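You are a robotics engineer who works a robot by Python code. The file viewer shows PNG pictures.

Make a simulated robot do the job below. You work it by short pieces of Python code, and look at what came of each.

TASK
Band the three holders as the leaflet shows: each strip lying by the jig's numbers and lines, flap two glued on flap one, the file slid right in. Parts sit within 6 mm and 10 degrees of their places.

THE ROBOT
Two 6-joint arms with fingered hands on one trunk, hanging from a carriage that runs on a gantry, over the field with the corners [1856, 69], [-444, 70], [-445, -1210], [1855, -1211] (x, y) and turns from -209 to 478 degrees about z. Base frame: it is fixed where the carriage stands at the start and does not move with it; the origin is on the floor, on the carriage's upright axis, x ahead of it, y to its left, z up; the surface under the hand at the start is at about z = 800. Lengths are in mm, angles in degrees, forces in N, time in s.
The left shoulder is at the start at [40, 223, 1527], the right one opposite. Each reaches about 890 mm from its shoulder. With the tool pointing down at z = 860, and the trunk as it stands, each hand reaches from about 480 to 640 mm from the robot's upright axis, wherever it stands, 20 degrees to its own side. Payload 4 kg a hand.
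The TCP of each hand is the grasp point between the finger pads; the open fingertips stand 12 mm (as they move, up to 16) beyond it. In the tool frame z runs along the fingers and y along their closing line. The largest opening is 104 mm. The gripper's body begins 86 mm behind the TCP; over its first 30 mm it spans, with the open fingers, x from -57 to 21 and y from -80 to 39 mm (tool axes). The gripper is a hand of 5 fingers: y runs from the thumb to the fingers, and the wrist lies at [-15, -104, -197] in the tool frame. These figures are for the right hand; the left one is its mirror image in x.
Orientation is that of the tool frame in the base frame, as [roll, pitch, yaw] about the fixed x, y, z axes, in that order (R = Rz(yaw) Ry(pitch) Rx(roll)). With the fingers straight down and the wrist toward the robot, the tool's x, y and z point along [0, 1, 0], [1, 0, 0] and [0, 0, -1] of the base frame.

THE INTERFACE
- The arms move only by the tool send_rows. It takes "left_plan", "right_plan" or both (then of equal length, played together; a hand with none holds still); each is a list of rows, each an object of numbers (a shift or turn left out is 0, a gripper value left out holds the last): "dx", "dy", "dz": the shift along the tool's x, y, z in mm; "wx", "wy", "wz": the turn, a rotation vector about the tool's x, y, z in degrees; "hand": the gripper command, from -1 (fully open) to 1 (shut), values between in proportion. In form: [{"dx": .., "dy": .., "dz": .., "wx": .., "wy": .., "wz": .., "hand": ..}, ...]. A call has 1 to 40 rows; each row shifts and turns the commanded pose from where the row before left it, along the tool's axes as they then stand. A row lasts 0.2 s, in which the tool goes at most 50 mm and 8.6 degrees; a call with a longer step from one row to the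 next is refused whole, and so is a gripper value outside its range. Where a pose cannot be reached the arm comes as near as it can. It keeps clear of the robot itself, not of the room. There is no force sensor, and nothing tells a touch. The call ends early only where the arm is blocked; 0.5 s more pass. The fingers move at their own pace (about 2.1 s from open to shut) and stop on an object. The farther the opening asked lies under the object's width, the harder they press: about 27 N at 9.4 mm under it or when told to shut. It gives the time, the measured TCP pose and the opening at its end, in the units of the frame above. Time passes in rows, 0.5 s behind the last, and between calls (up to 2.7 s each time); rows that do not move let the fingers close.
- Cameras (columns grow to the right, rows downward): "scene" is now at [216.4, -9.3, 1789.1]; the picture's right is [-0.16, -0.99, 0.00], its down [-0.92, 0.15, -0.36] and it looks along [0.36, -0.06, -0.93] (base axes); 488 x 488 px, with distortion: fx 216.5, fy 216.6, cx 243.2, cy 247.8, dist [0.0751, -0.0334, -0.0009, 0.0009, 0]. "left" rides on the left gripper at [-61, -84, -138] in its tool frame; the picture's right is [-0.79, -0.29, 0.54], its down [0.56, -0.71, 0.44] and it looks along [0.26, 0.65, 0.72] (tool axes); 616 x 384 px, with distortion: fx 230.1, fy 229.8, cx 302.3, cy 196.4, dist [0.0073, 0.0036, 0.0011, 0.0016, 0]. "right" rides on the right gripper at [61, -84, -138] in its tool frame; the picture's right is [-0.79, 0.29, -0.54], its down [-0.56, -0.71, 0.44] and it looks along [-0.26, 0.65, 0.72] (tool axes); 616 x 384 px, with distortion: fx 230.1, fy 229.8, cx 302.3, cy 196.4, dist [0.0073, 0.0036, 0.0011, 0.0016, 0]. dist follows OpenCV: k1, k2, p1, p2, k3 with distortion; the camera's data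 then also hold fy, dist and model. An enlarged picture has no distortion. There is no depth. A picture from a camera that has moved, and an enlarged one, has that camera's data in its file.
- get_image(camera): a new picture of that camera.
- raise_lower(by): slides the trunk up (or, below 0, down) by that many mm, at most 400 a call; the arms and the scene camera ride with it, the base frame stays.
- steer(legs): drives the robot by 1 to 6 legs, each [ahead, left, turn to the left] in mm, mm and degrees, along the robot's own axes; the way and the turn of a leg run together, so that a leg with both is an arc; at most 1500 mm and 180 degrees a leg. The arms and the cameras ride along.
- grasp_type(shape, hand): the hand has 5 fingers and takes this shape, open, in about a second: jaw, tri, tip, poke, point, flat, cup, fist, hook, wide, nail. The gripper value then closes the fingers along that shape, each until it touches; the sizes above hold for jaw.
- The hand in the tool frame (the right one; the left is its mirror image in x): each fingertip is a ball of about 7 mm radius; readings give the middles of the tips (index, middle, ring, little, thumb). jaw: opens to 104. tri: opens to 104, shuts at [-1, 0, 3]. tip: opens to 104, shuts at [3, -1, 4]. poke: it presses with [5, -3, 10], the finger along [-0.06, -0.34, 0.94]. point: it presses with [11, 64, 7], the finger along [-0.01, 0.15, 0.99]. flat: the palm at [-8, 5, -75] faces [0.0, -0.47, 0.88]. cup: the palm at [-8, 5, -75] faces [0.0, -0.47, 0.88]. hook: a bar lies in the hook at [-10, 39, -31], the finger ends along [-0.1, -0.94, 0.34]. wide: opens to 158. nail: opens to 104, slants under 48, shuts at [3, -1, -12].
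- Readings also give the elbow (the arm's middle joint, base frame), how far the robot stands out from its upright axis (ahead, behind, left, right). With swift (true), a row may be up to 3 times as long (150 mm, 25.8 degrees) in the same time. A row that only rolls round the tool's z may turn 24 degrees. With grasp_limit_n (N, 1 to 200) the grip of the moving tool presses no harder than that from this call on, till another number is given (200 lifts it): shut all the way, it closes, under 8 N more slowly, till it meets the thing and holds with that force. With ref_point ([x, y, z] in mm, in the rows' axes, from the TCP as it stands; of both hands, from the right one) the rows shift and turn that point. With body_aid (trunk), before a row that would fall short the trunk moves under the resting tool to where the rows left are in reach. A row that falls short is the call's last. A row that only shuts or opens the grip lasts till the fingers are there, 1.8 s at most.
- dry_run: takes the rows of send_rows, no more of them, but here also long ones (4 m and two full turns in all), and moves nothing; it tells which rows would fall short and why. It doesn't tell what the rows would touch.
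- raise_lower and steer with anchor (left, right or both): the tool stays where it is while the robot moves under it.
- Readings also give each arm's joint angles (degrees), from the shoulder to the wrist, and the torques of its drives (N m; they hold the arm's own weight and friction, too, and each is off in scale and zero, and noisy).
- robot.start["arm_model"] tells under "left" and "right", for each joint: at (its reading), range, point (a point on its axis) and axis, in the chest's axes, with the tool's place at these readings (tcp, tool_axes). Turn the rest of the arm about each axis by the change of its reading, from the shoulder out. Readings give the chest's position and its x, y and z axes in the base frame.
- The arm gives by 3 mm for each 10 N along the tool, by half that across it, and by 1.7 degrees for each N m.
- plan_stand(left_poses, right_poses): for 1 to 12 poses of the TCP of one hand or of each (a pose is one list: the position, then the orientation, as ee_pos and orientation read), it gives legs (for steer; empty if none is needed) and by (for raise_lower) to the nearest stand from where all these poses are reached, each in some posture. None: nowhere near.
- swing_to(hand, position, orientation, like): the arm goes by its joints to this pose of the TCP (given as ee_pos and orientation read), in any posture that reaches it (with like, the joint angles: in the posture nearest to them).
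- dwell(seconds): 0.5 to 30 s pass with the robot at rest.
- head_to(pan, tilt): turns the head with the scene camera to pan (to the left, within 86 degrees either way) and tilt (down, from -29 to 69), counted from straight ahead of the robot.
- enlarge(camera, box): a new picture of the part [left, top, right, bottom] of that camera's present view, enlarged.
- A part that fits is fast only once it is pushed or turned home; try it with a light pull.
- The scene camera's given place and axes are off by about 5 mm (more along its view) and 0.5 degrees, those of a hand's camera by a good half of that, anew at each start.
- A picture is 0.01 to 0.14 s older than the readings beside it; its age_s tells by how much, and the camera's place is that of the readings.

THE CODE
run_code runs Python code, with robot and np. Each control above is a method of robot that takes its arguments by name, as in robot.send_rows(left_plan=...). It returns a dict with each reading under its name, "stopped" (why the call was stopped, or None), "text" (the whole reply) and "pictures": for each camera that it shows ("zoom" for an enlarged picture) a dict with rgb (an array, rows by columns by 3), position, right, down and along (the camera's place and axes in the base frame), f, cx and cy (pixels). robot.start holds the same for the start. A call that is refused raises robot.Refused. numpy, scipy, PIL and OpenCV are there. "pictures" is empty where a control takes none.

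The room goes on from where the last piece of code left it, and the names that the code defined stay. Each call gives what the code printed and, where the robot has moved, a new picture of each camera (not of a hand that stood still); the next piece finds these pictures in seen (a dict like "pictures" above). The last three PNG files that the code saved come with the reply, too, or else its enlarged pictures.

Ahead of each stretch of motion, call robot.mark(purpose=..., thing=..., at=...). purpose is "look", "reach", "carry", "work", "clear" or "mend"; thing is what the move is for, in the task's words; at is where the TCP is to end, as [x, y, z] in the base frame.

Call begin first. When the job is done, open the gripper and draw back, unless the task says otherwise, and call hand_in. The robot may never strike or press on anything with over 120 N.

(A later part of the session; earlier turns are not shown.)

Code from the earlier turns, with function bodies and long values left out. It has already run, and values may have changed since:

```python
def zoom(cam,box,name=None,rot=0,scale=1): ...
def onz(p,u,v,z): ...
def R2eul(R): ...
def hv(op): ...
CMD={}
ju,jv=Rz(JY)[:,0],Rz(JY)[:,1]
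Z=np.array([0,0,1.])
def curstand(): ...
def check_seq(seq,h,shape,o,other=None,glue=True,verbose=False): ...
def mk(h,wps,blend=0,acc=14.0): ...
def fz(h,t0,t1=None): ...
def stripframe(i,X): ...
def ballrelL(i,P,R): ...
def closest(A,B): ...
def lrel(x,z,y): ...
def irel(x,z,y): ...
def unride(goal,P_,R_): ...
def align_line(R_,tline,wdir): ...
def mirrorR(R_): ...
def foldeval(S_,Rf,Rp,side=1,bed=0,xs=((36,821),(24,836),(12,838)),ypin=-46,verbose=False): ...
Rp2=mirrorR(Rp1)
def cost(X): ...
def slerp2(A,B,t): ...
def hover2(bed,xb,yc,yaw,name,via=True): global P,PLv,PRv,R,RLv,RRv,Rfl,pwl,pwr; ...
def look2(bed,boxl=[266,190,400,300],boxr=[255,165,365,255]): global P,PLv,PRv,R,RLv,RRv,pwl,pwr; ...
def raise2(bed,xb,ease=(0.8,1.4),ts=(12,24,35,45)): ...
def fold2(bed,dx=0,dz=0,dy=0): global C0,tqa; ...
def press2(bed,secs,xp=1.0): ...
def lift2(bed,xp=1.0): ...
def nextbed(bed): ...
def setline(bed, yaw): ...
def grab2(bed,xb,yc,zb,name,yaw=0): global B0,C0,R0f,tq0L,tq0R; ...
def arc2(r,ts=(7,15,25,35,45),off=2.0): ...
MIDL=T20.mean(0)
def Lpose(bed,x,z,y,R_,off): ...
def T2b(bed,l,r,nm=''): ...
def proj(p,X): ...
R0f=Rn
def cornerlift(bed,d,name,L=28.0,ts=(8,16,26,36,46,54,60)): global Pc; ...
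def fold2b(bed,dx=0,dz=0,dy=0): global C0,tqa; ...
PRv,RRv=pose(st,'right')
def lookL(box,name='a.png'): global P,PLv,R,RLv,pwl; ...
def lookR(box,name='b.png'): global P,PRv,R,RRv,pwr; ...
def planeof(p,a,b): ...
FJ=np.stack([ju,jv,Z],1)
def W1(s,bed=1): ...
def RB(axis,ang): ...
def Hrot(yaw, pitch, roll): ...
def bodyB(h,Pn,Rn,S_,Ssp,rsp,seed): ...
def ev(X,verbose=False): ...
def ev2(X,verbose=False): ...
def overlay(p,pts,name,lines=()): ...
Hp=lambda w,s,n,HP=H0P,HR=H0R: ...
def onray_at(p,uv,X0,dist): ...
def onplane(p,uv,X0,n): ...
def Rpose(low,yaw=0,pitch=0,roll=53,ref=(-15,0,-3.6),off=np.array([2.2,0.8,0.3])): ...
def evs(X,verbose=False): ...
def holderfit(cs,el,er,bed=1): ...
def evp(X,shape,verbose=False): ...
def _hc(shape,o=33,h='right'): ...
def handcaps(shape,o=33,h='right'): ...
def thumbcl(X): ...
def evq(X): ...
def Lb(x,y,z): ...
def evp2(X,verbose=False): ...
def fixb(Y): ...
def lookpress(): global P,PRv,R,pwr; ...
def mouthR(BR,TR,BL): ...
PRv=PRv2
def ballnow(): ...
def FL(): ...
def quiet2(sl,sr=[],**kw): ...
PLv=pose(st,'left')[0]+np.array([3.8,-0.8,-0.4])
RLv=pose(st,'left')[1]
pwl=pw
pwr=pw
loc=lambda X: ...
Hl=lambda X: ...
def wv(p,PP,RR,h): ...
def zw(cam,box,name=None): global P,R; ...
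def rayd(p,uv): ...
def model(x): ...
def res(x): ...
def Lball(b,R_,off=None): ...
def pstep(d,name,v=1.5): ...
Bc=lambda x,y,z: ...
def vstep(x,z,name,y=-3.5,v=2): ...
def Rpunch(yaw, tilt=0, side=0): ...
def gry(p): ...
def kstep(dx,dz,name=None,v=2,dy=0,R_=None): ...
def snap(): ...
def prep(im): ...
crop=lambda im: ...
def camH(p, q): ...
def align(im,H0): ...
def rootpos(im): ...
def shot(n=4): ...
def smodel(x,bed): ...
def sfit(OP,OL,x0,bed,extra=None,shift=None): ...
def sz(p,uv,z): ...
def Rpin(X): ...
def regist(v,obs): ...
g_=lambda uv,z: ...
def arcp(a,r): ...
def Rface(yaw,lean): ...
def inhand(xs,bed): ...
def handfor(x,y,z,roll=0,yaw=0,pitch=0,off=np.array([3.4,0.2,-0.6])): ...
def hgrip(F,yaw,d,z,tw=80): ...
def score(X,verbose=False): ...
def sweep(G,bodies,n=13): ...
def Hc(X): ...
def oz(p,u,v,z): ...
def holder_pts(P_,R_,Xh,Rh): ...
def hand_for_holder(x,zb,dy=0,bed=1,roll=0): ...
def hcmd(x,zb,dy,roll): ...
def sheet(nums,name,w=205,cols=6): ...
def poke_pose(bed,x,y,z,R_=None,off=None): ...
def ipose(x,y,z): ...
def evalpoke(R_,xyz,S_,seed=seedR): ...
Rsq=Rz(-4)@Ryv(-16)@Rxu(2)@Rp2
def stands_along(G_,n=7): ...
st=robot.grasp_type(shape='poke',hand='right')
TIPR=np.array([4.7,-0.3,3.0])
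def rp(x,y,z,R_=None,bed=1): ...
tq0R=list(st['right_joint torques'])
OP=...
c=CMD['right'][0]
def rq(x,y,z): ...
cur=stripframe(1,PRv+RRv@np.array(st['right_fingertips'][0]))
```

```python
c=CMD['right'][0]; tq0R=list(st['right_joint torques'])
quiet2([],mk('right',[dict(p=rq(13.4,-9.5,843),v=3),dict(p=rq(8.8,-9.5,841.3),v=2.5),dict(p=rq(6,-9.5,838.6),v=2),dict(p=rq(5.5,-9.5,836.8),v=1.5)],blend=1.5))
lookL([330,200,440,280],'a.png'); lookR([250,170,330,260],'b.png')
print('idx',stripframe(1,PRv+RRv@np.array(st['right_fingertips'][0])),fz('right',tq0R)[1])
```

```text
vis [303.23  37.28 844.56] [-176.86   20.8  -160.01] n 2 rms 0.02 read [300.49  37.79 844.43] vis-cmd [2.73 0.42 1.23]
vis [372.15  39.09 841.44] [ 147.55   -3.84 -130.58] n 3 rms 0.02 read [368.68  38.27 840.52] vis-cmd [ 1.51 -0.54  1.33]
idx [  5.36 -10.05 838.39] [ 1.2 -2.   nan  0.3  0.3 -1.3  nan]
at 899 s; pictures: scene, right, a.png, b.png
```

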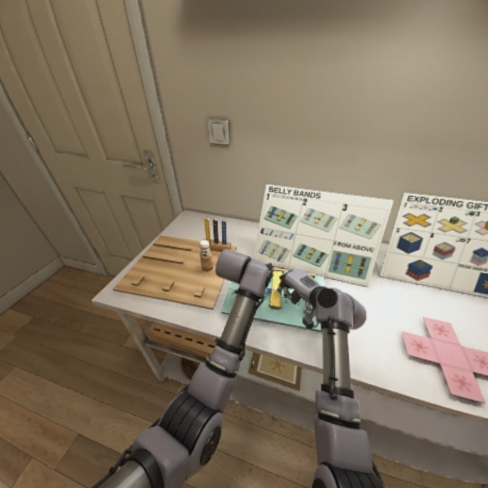

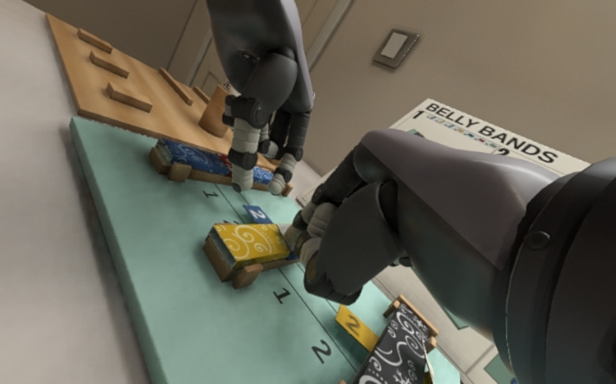

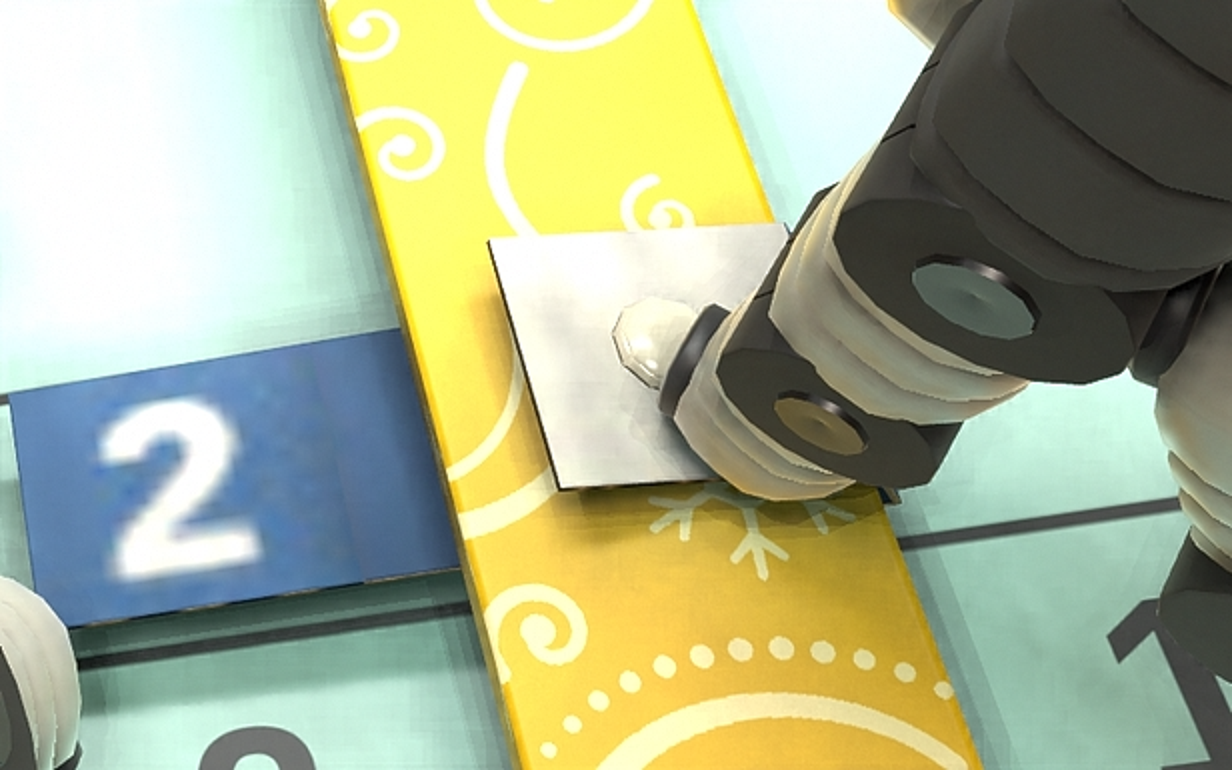

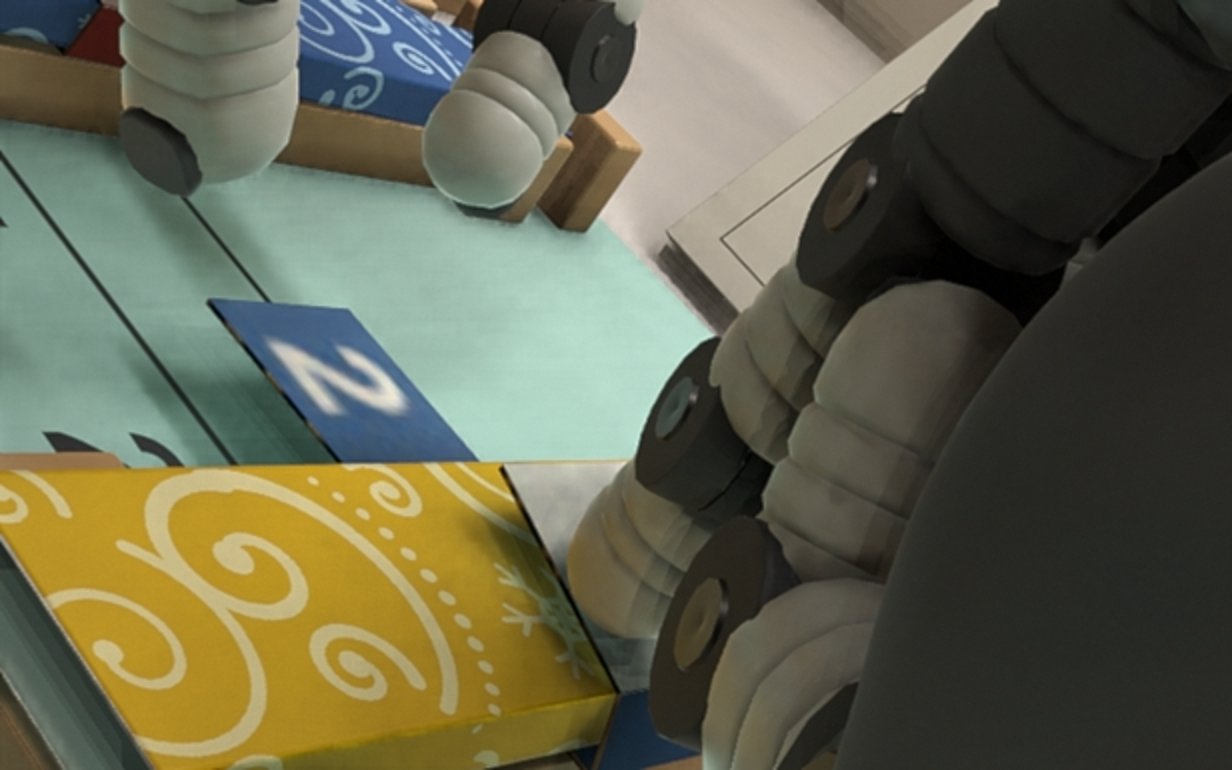

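```python
c=CMD['right'][0]
quiet2([],mk('right',[dict(p=c-Z*2.2+jv*0.5,v=1.2)]))
print(fz('right',tq0R)[1]); zoom('left',[330,200,440,280],'c.png')
quiet2([],mk('right',[dict(p=c+Z*3+ju*1.5,v=3),dict(p=c+Z*7+ju*11,v=5),dict(p=c+Z*4+ju*21+jv*5,v=5)],blend=3))
lookL([320,200,440,280],'a.png'); lookR([240,180,330,270],'b.png')
cur=stripframe(1,PRv+RRv@np.array(st['right_fingertips'][0])); print('idx',cur)
```

```text
[ 0.5  3.2  nan  0.7 -0.  -0.7  nan]
vis [303.26  37.46 844.34] [-176.88   20.77 -160.  ] n 3 rms 0.04 read [300.61  37.81 844.33] vis-cmd [2.76 0.59 1.01]
vis [392.16  46.52 845.58] [ 147.54   -3.91 -130.55] n 3 rms 0.03 read [389.74  45.36 844.16] vis-cmd [ 1.09 -0.08  1.47]
idx [ 25.99  -4.55 842.54]
at 902 s; pictures: scene, right, c.png, a.png, b.png
```

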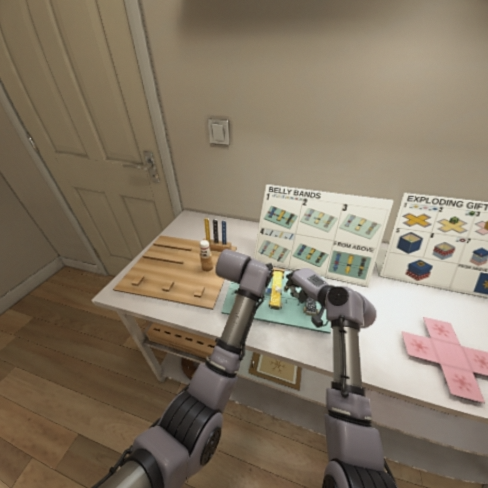

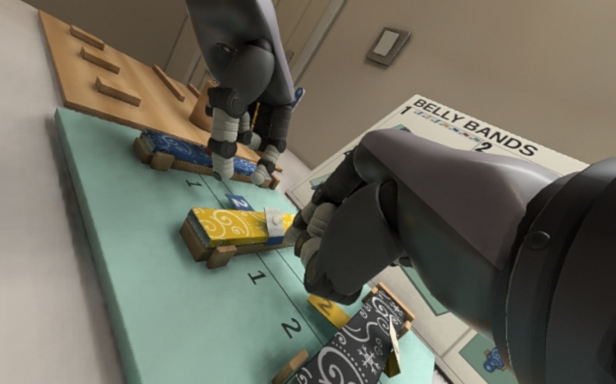

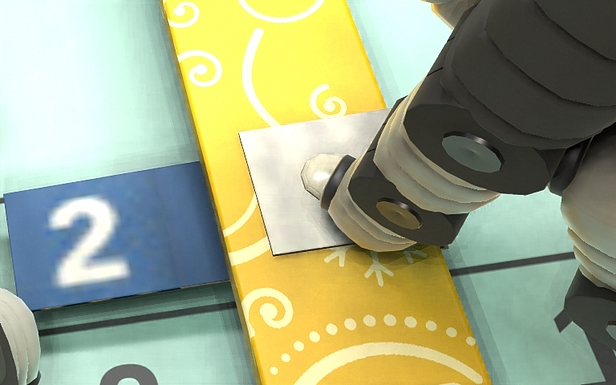

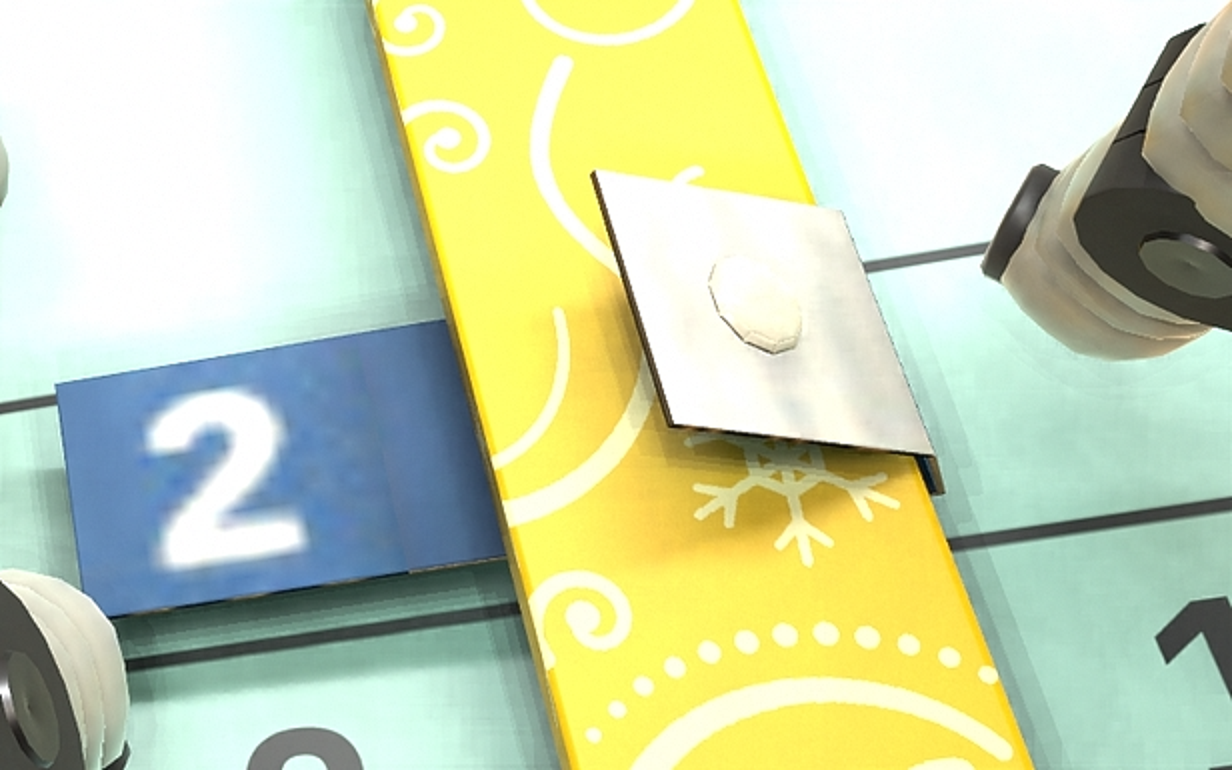

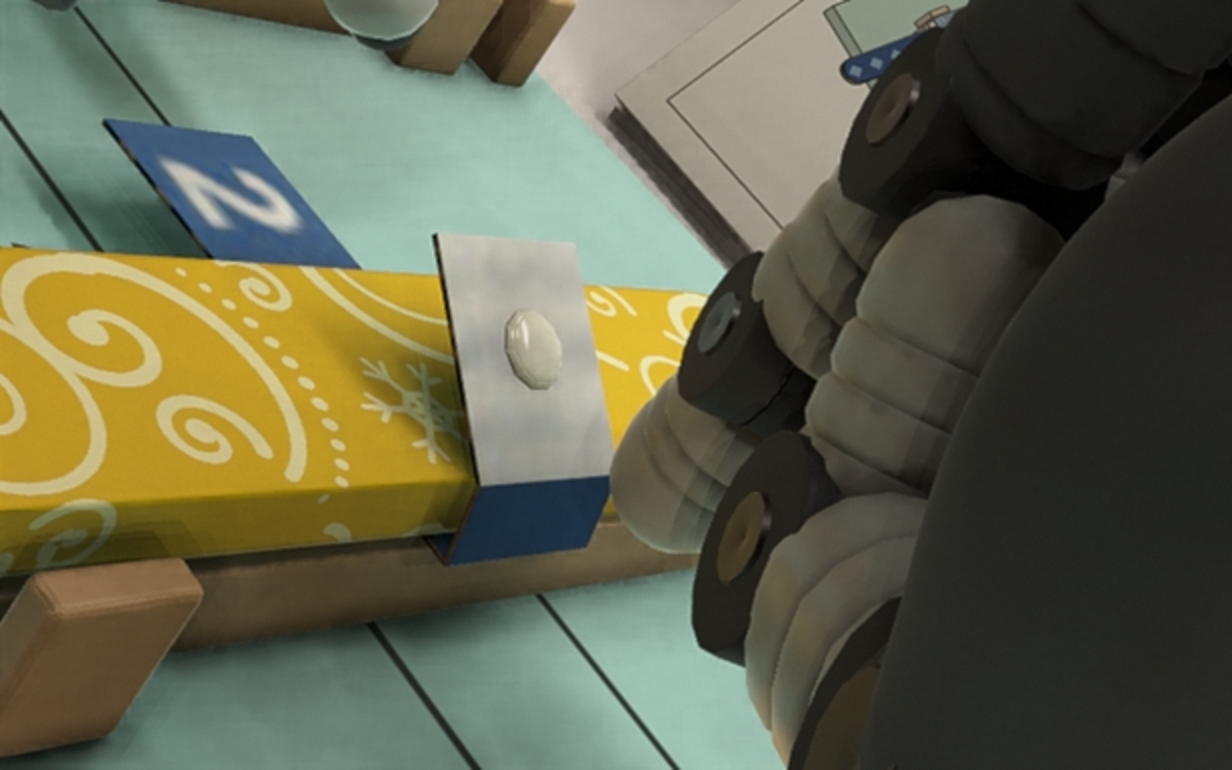

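```python
OP=[(pwr,(436,234),'Tf'),(pwr,(573,243),'Tr'),(pwr,(478,486),'Bf'),(pwr,(609,477),'Br'),(pwr,(447,564),'Af'),(pwr,(588,546),'Ar'),(pwr,(105,119),'Ef'),(pwr,(251,136),'Er'),(pwl,(672,426),'Tf'),(pwl,(594,171),'Tr'),(pwl,(935,456),'Bf'),(pwl,(841,211),'Br'),(pwl,(944,493),'Af'),(pwl,(410,572),'B1f'),(pwl,(56,384),'Er')]
xs,ps=sfit(OP,[],[0,-1.7,822.5,1,0,0,100,50,1,0],1,extra=lambda p:[(stripframe(1,p[k])[2]-822.4)*0.5 for k in ('Af','Ar','A1f','A1r')],shift=pwr)
for uv in [(372,0),(578,768),(740,0),(1034,768)]: print(stripframe(1,onz(pwl,uv[0]/2,uv[1]/2,830.2)).round(1))
```

```text
[  0.7  -2.1 822.5   0.2   0.    0.2 100.6  45.5   2.8  -1.9  -0.1  -0.2   0.4] rms 0.16
{'Af': [16.3, -12.5, 822.6], 'Ar': [16.2, 8.5, 822.6], 'Bf': [14.6, -12.5, 831.2], 'Br': [14.6, 8.5, 831.2], 'Tf': [-5.3, -12.6, 844.5], 'Tr': [-5.4, 8.4, 844.6], 'A1f': [-14.7, -12.6, 822.5], 'A1r': [-14.8, 8.4, 822.5], 'B1f': [-23.5, -12.6, 822.9], 'B1r': [-23.6, 8.3, 822.9], 'Ef': [-49.8, -12.7, 823.2], 'Er': [-49.9, 8.3, 823.2]}
[-16.7  36.8 830.2]
[-16.  -30.9 830.2]
[ 13.4  30.1 830.2]
[ 13.7 -34.9 830.2]
at 902 s; pictures: none, as the robot has not moved
```

```python
c=CMD['right'][0]; 
robot.mark(purpose='mend',thing='blue strip',at=[float(v) for v in rq(21.6,-2,825).round()])
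quiet2([],mk('right',[dict(p=rq(26.5,-2.2,828),v=6,b=2),dict(p=rq(25,-2,825.2),v=2.5),dict(p=rq(21.6,-2,825),v=1.3)],blend=1.5))
lookL([320,200,440,280],'a.png'); lookR([250,170,330,260],'b.png')
cur=stripframe(1,PRv+RRv@np.array(st['right_fingertips'][0])); print('idx',cur)
```

```text
vis [303.15  37.37 844.3 ] [-176.86   20.79 -160.  ] n 3 rms 0.03 read [300.49  37.79 844.33] vis-cmd [2.66 0.5  0.97]
vis [387.3   47.39 826.89] [ 147.61   -3.88 -130.6 ] n 3 rms 0.02 read [384.22  47.25 825.66] vis-cmd [ 0.84 -1.34  0.32]
idx [ 21.99  -4.17 823.68]
at 903 s; pictures: scene, right, a.png, b.png
```

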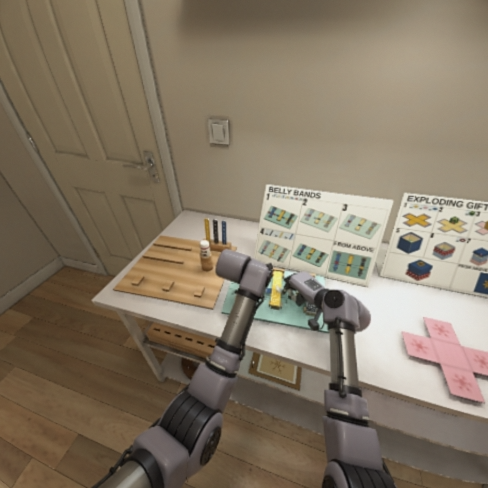

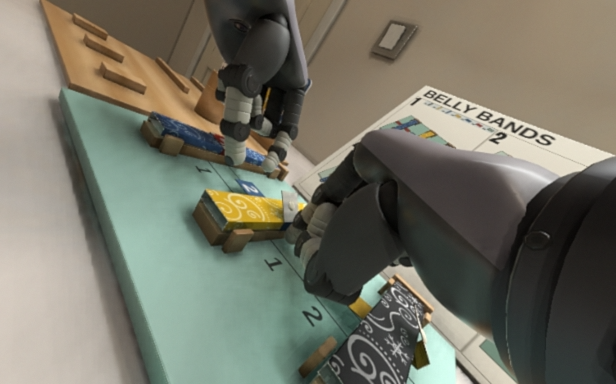

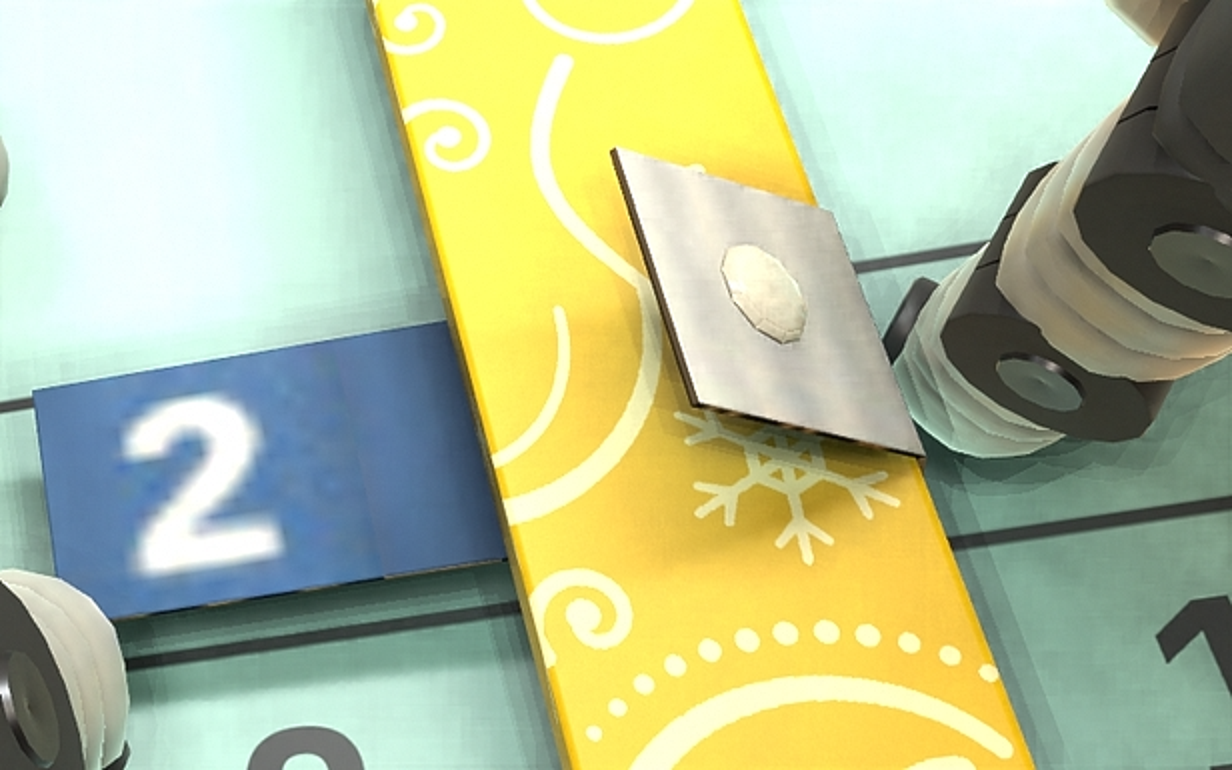

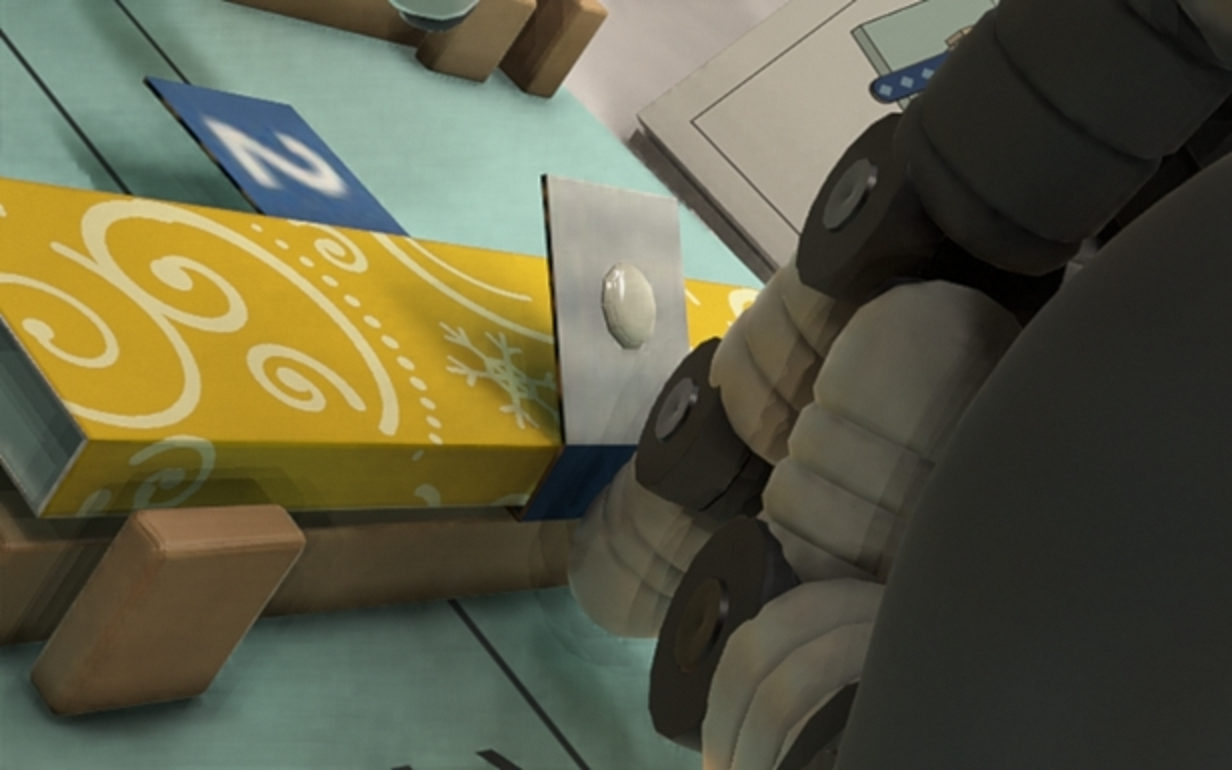

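```python
Rold=R0f.copy()
R0f=setline(1,0.2); print(R2eul(R0f),R2eul(Rold))
bm=ballrelL(1,PLv,RLv).mean(0)
offL=PLv-CMD['left'][0]
Ph_=CMD['left'][0]+CMD['left'][1]@MIDL-R0f@MIDL+ju*(-54.2-bm[0])+jv*(-2.3-bm[1])+Z*(829-bm[2])
offR=np.array([1.2,-0.2,0.3])
robot.mark(purpose='work',thing='flap two of the blue strip',at=[float(v) for v in (Ph_-Z*6).round()])
c=CMD['right'][0]
pin=rp(-1.4,-43,838.5,Rp2)
sr=mk('right',[dict(p=rq(27,-4,826),v=4,b=3),dict(p=rp(27,-22,846,slerp2(Rsq,Rp2,0.3)),R=slerp2(Rsq,Rp2,0.3),v=10,b=8),dict(p=rp(3,-42,847,Rp2),R=Rp2,v=10,b=5),dict(p=pin,v=5)],blend=5)
sl=mk('left',[dict(p=Ph_,R=R0f,g=hv(29),v=3)])
o=check_seq(sr,'right','poke',0,verbose=True)
print([evalpoke(s[1],stripframe(1,s[0]+offR+s[1]@TIPR),curstand())[1:3] for s in sr])
```

```text
turn -1.9527976649811871 -2.2199587762107016
[-178.72   21.23 -162.95] [-174.99   20.46 -161.38]
[[390.  49. 828.  50. -15.  57.  42. -59. -49.  11.  -7. 999.]
 [392.  46. 832.  49. -15.  59.  42. -60. -48.  11.  -4. 999.]
 [393.  40. 838.  48. -14.  62.  43. -61. -47.  11.  -3. 999.]
 [393.  33. 844.  46. -14.  65.  44. -63. -45.  11.   2. 999.]
 [390.  26. 847.  45. -14.  67.  46. -63. -45.  10.   5. 999.]
 [384.  19. 848.  44. -14.  67.  50. -63. -44.  10.   6. 999.]
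 [377.  13. 848.  43. -13.  68.  53. -63. -44.  10.   6. 999.]
 [372.   8. 847.  42. -13.  68.  57. -62. -45.  10.   5. 999.]
 [370.   6. 843.  42. -13.  68.  56. -62. -45.  10.   2. 999.]
 [368.   6. 839.  42. -13.  68.  57. -62. -45.   9.  -2. 999.]]
min qual 9 obst -7 other 999
[(np.float64(7.069989010518883), np.float64(11.807064129940155)), (np.float64(11.024275290215403), np.float64(16.010561191564165)), (np.float64(17.02478634875438), np.float64(24.137411799660043)), (np.float64(22.937170342396318), np.float64(28.959864914560328)), (np.float64(25.458018929438268), np.float64(31.269285213524768)), (np.float64(24.92015927913446), np.float64(32.039874866133346)), (np.float64(24.783625201414452), np.float64(34.46711333790557)), (np.float64(19.96481331708398), np.float64(34.87898111148224)), (np.float64(16.001852968831127), np.float64(31.755866786819183)), (np.float64(11.747322208564306), np.float64(27.76554830486635))]
at 903 s; pictures: none, as the robot has not moved
```

```python
T_=np.array(st['left_fingertips']); print(T_[0],T_[4])
dRv=RLv@CMD['left'][1].T
for nm,R_ in [('cur',CMD['left'][1]),('new',R0f),('old',Rold)]:
    d=FJ.T@(dRv@R_@(T_[0]-T_[4])); d2=FJ.T@(dRv@R_@np.array([-6.9,33.5,1.8])); print(nm,d.round(1),d2.round(1))
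```

```text
[-7.  21.   4.6] [ -0.3 -21.6   2.6]
cur [-3.1 43.  -1.7] [-0.9 34.2 -0.9]
new [-1.7 43.1 -0.5] [ 0.3 34.2 -0. ]
old [-1.8 43.  -3.2] [ 0.1 34.2 -2.1]
at 903 s; pictures: none, as the robot has not moved
```

```python
quiet2(sl,sr)
tq0R=list(st['right_joint torques']); tq0L=list(st['left_joint torques'])
lookL([280,195,420,290],'a.png'); lookR([250,165,365,255],'b.png')
bR=stripframe(1,PRv+RRv@np.array(st['right_fingertips'][0])); print('idx',bR,ballrelL(1,PLv,RLv))
```

```text
vis [304.2   37.15 830.62] [-178.56   21.12 -162.64] n 2 rms 0.02 read [300.47  37.29 829.46] vis-cmd [3.58 0.98 0.54]
vis [368.68   4.97 839.98] [ 136.77  -16.16 -124.94] n 2 rms 0.00 read [365.6    3.57 839.61] vis-cmd [ 1.14 -0.59  0.77]
idx [ -1.03 -44.97 838.05] [[-54.01  19.67 828.36]
 [-52.41 -23.47 828.81]]
at 906 s; pictures: scene, right, left, a.png, b.png
```

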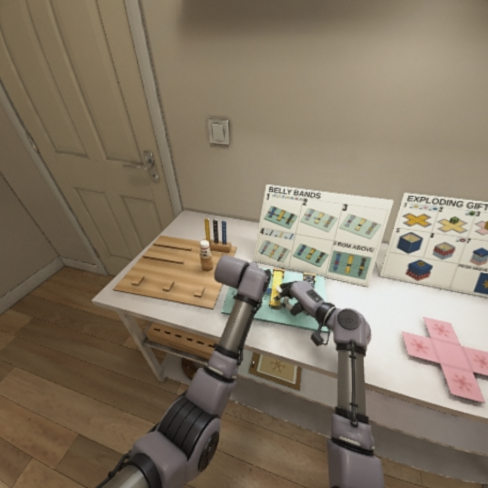

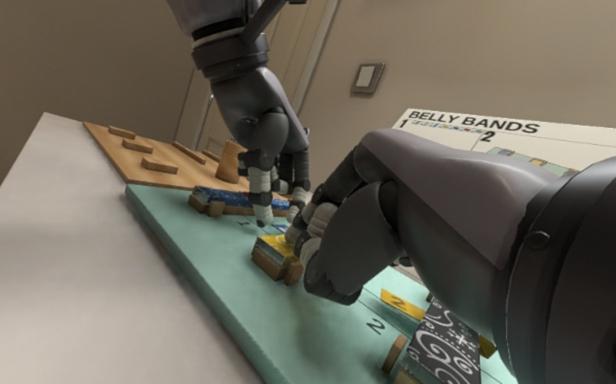

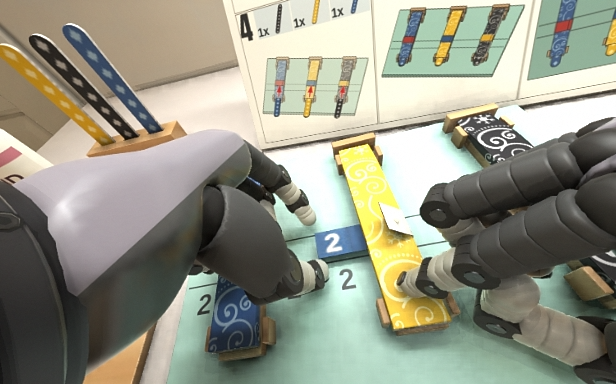

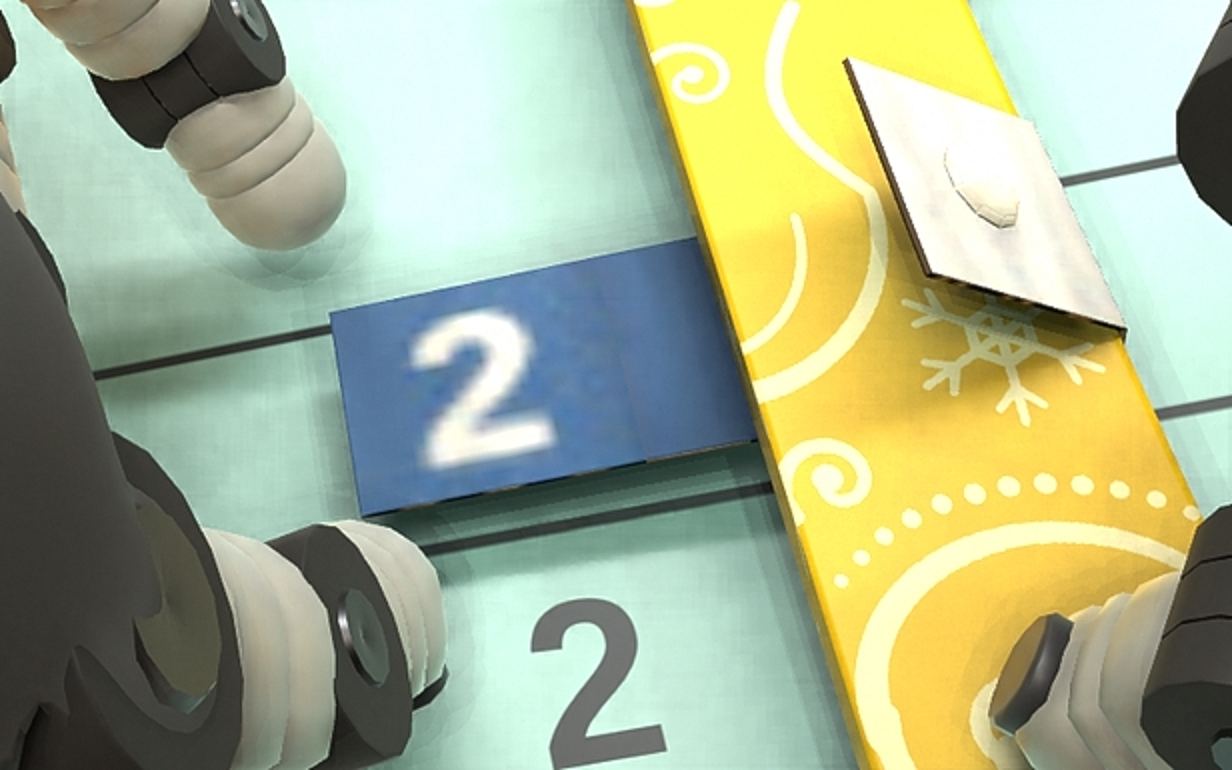

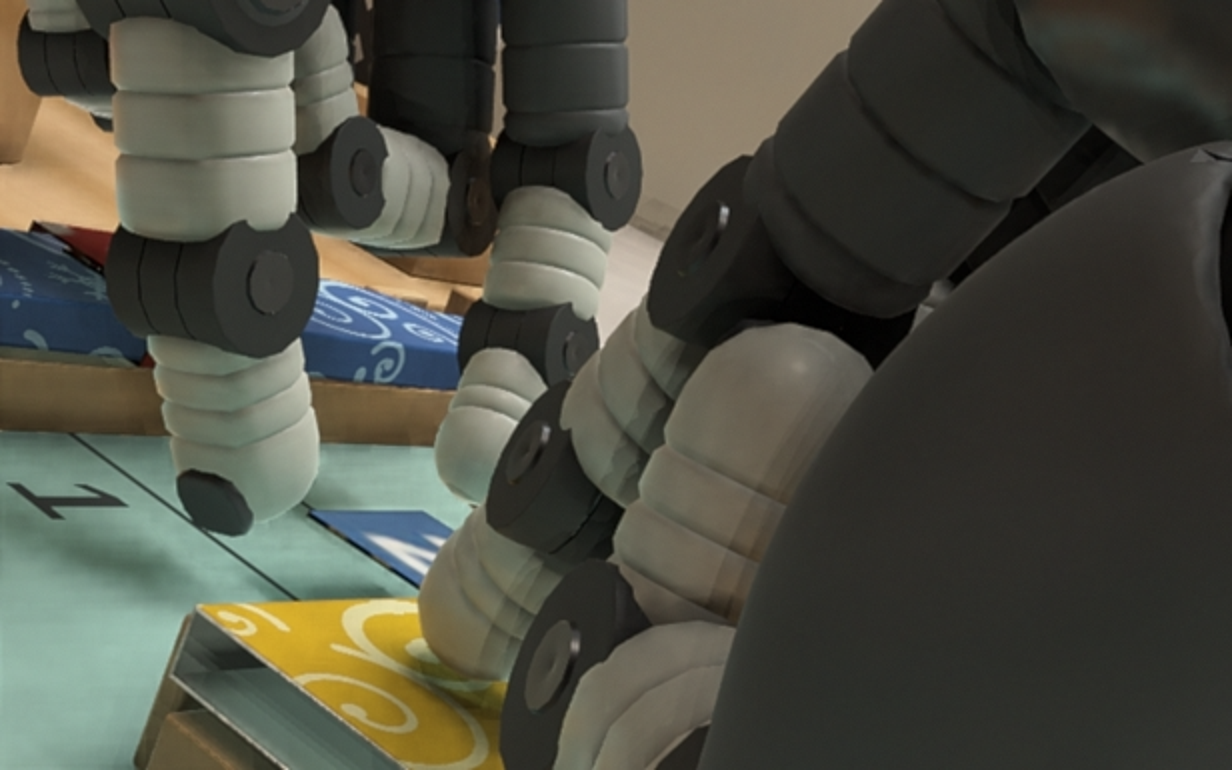

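```python
quiet2([],mk('right',[dict(p=CMD['right'][0]+Z*(831.0-bR[2])+jv*1.0-ju*0.3,v=2.5)]))
print('pin',fz('right',tq0R)[1])
lookL([280,195,420,290],'a.png'); lookR([250,165,365,255],'b.png')
print(stripframe(1,PRv+RRv@np.array(st['right_fingertips'][0])),ballrelL(1,PLv,RLv))
```

```text
pin [2.4 6.9 nan 4.3 4.6 1.5 nan]
vis [304.63  37.35 830.72] [-178.56   21.13 -162.66] n 2 rms 0.02 read [301.05  37.3  829.35] vis-cmd [4.   1.19 0.64]
vis [368.53   5.71 834.67] [ 136.69  -16.26 -124.84] n 2 rms 0.00 read [365.82   3.92 834.86] vis-cmd [ 1.39 -0.81  2.51]
[ -1.68 -42.3  834.37] [[-53.55  19.83 828.46]
 [-51.98 -23.31 828.91]]
at 907 s; pictures: scene, right, a.png, b.png
```

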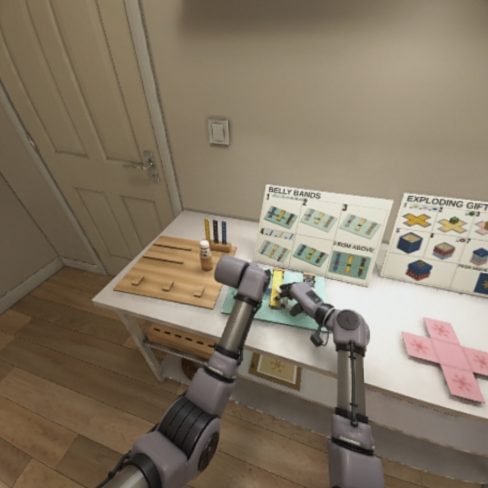

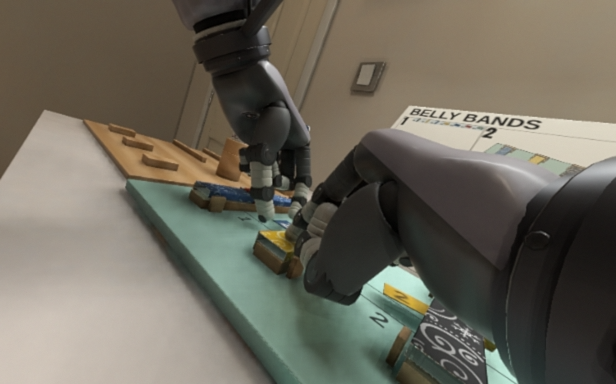

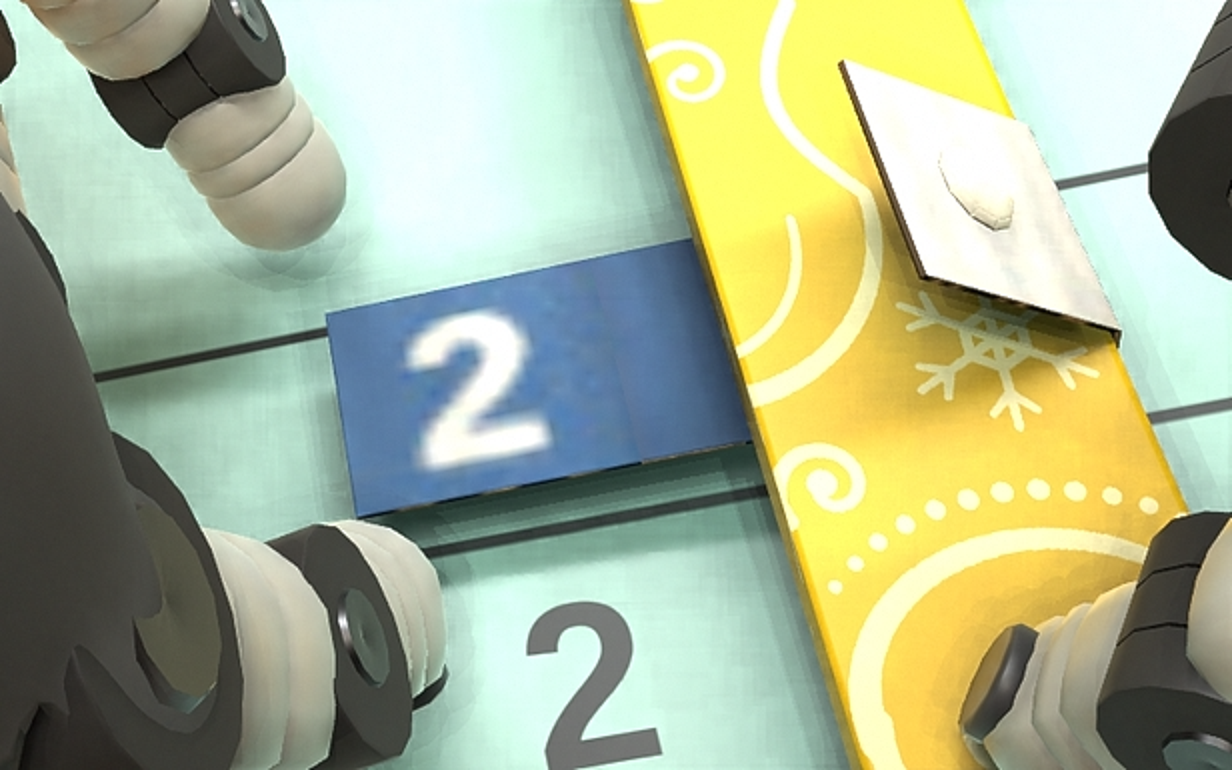

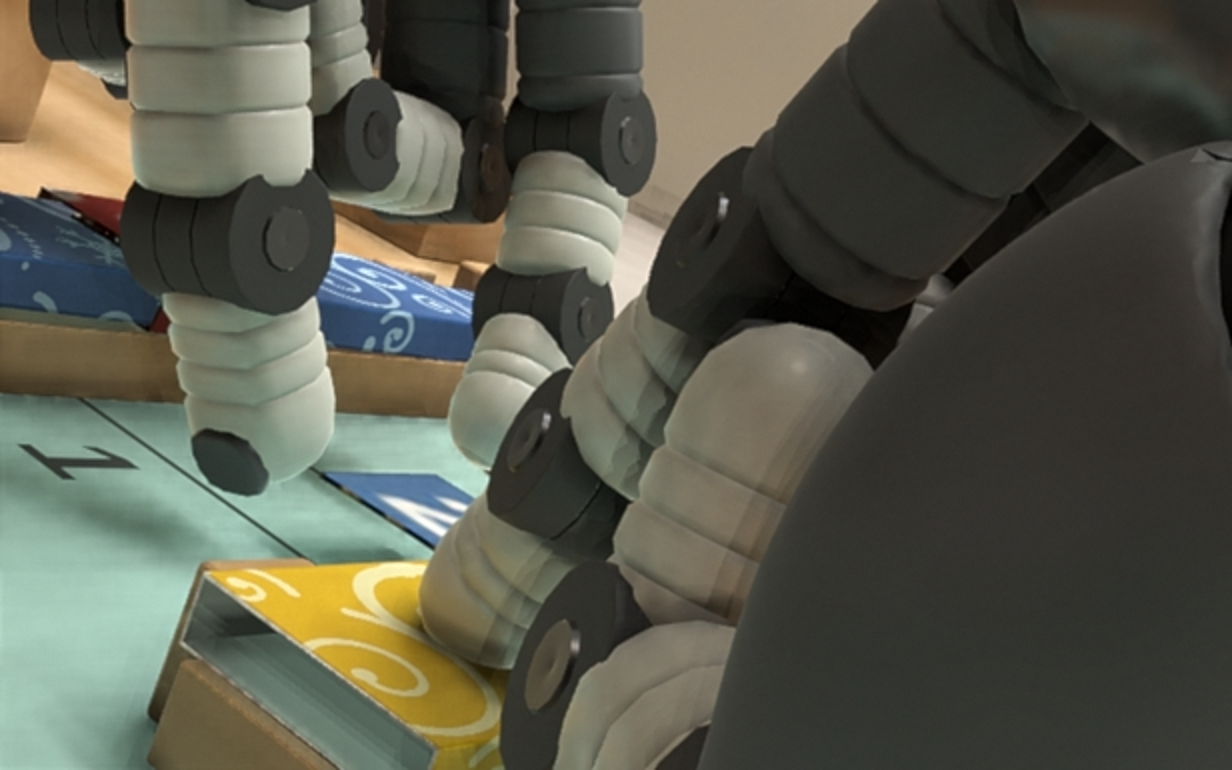

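```python
Ef=T2b(1,(357,516),(323,473),'Ef'); Er=T2b(1,(326,314),(433,474),'Er')
for z_ in (822.6,823.4): print([stripframe(1,onz(pwl,u/2,v/2,z_)).round(1) for u,v in [(357,516),(326,314),(640,464)]])
for uv in [(628,0),(856,768)]: print(stripframe(1,onz(pwl,uv[0]/2,uv[1]/2,822.8)).round(1))
```

```text
Ef [-52.2 -12.5 822.5] [0.1, 0.1]
Er [-52.4   8.1 822.6] [0.18, 0.18]
[array([-52.2, -12.6, 822.6]), array([-52.3,   8.2, 822.6]), array([-26.6, -12.7, 822.6])]
[array([-52.1, -12.9, 823.4]), array([-52.2,   7.7, 823.4]), array([-26.6, -13. , 823.4])]
[-15.8  37.5 822.8]
[-16.1 -40.7 822.8]
at 907 s; pictures: none, as the robot has not moved
```

```python
quiet2([],mk('right',[dict(p=CMD['right'][0]-Z*1.5,v=1.5)]))
print('pin',fz('right',tq0R)[1])
cornerlift(1,(-1.6,-1.0,-6.8),'blue')
lookL([280,185,420,290],'a.png'); lookR([235,165,350,255],'b.png')
print(ballrelL(1,PLv,RLv))
```

```text
pin [3.7 8.3 nan 3.7 5.6 2.8 nan]
left [300.4, 37.5, 823.7] meas-cmd [ 1.3  2.5 -0.3] open 15.3 tq [21.02, -2.6, 0.1, 7.34, -0.81, 0.7, -0.03]
right [367.3, 5.8, 834.3] meas-cmd [ 0.2 -0.7  3.6] open 0.0 tq [13.72, -3.02, 0.28, 3.28, -0.75, 0.17, -0.15]
[-5.3, 11.0, 2.8] [-0.7, -12.9, 1.6] [-0.2 11.7  nan  0.3  nan  0.5  nan]
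left [313.1, 38.8, 848.2] meas-cmd [0.1 2.5 1.4] open 14.0 tq [20.33, -3.29, 0.05, 7.62, -0.71, 0.74, -0.06]
right [367.2, 5.9, 834.4] meas-cmd [ 0.1 -0.6  3.7] open 0.0 tq [13.72, -3.26, 0.27, 3.22, -0.81, 0.11, -0.11]
[-7.7, 14.3, 3.9] [0.3, -16.1, 2.9]
vis [314.95  38.45 844.41] [-178.58   21.2  -162.58] n 1 rms 0.00 read [311.29  37.79 846.49] vis-cmd [ 1.93  2.11 -2.35]
vis [369.15   6.1  834.33] [ 136.66  -16.24 -124.89] n 2 rms 0.01 read [366.14   4.69 834.54] vis-cmd [ 2.   -0.43  3.67]
[[-41.48  13.48 843.23]
 [-43.09 -17.9  841.97]]
at 912 s; pictures: scene, left, a.png, b.png
```

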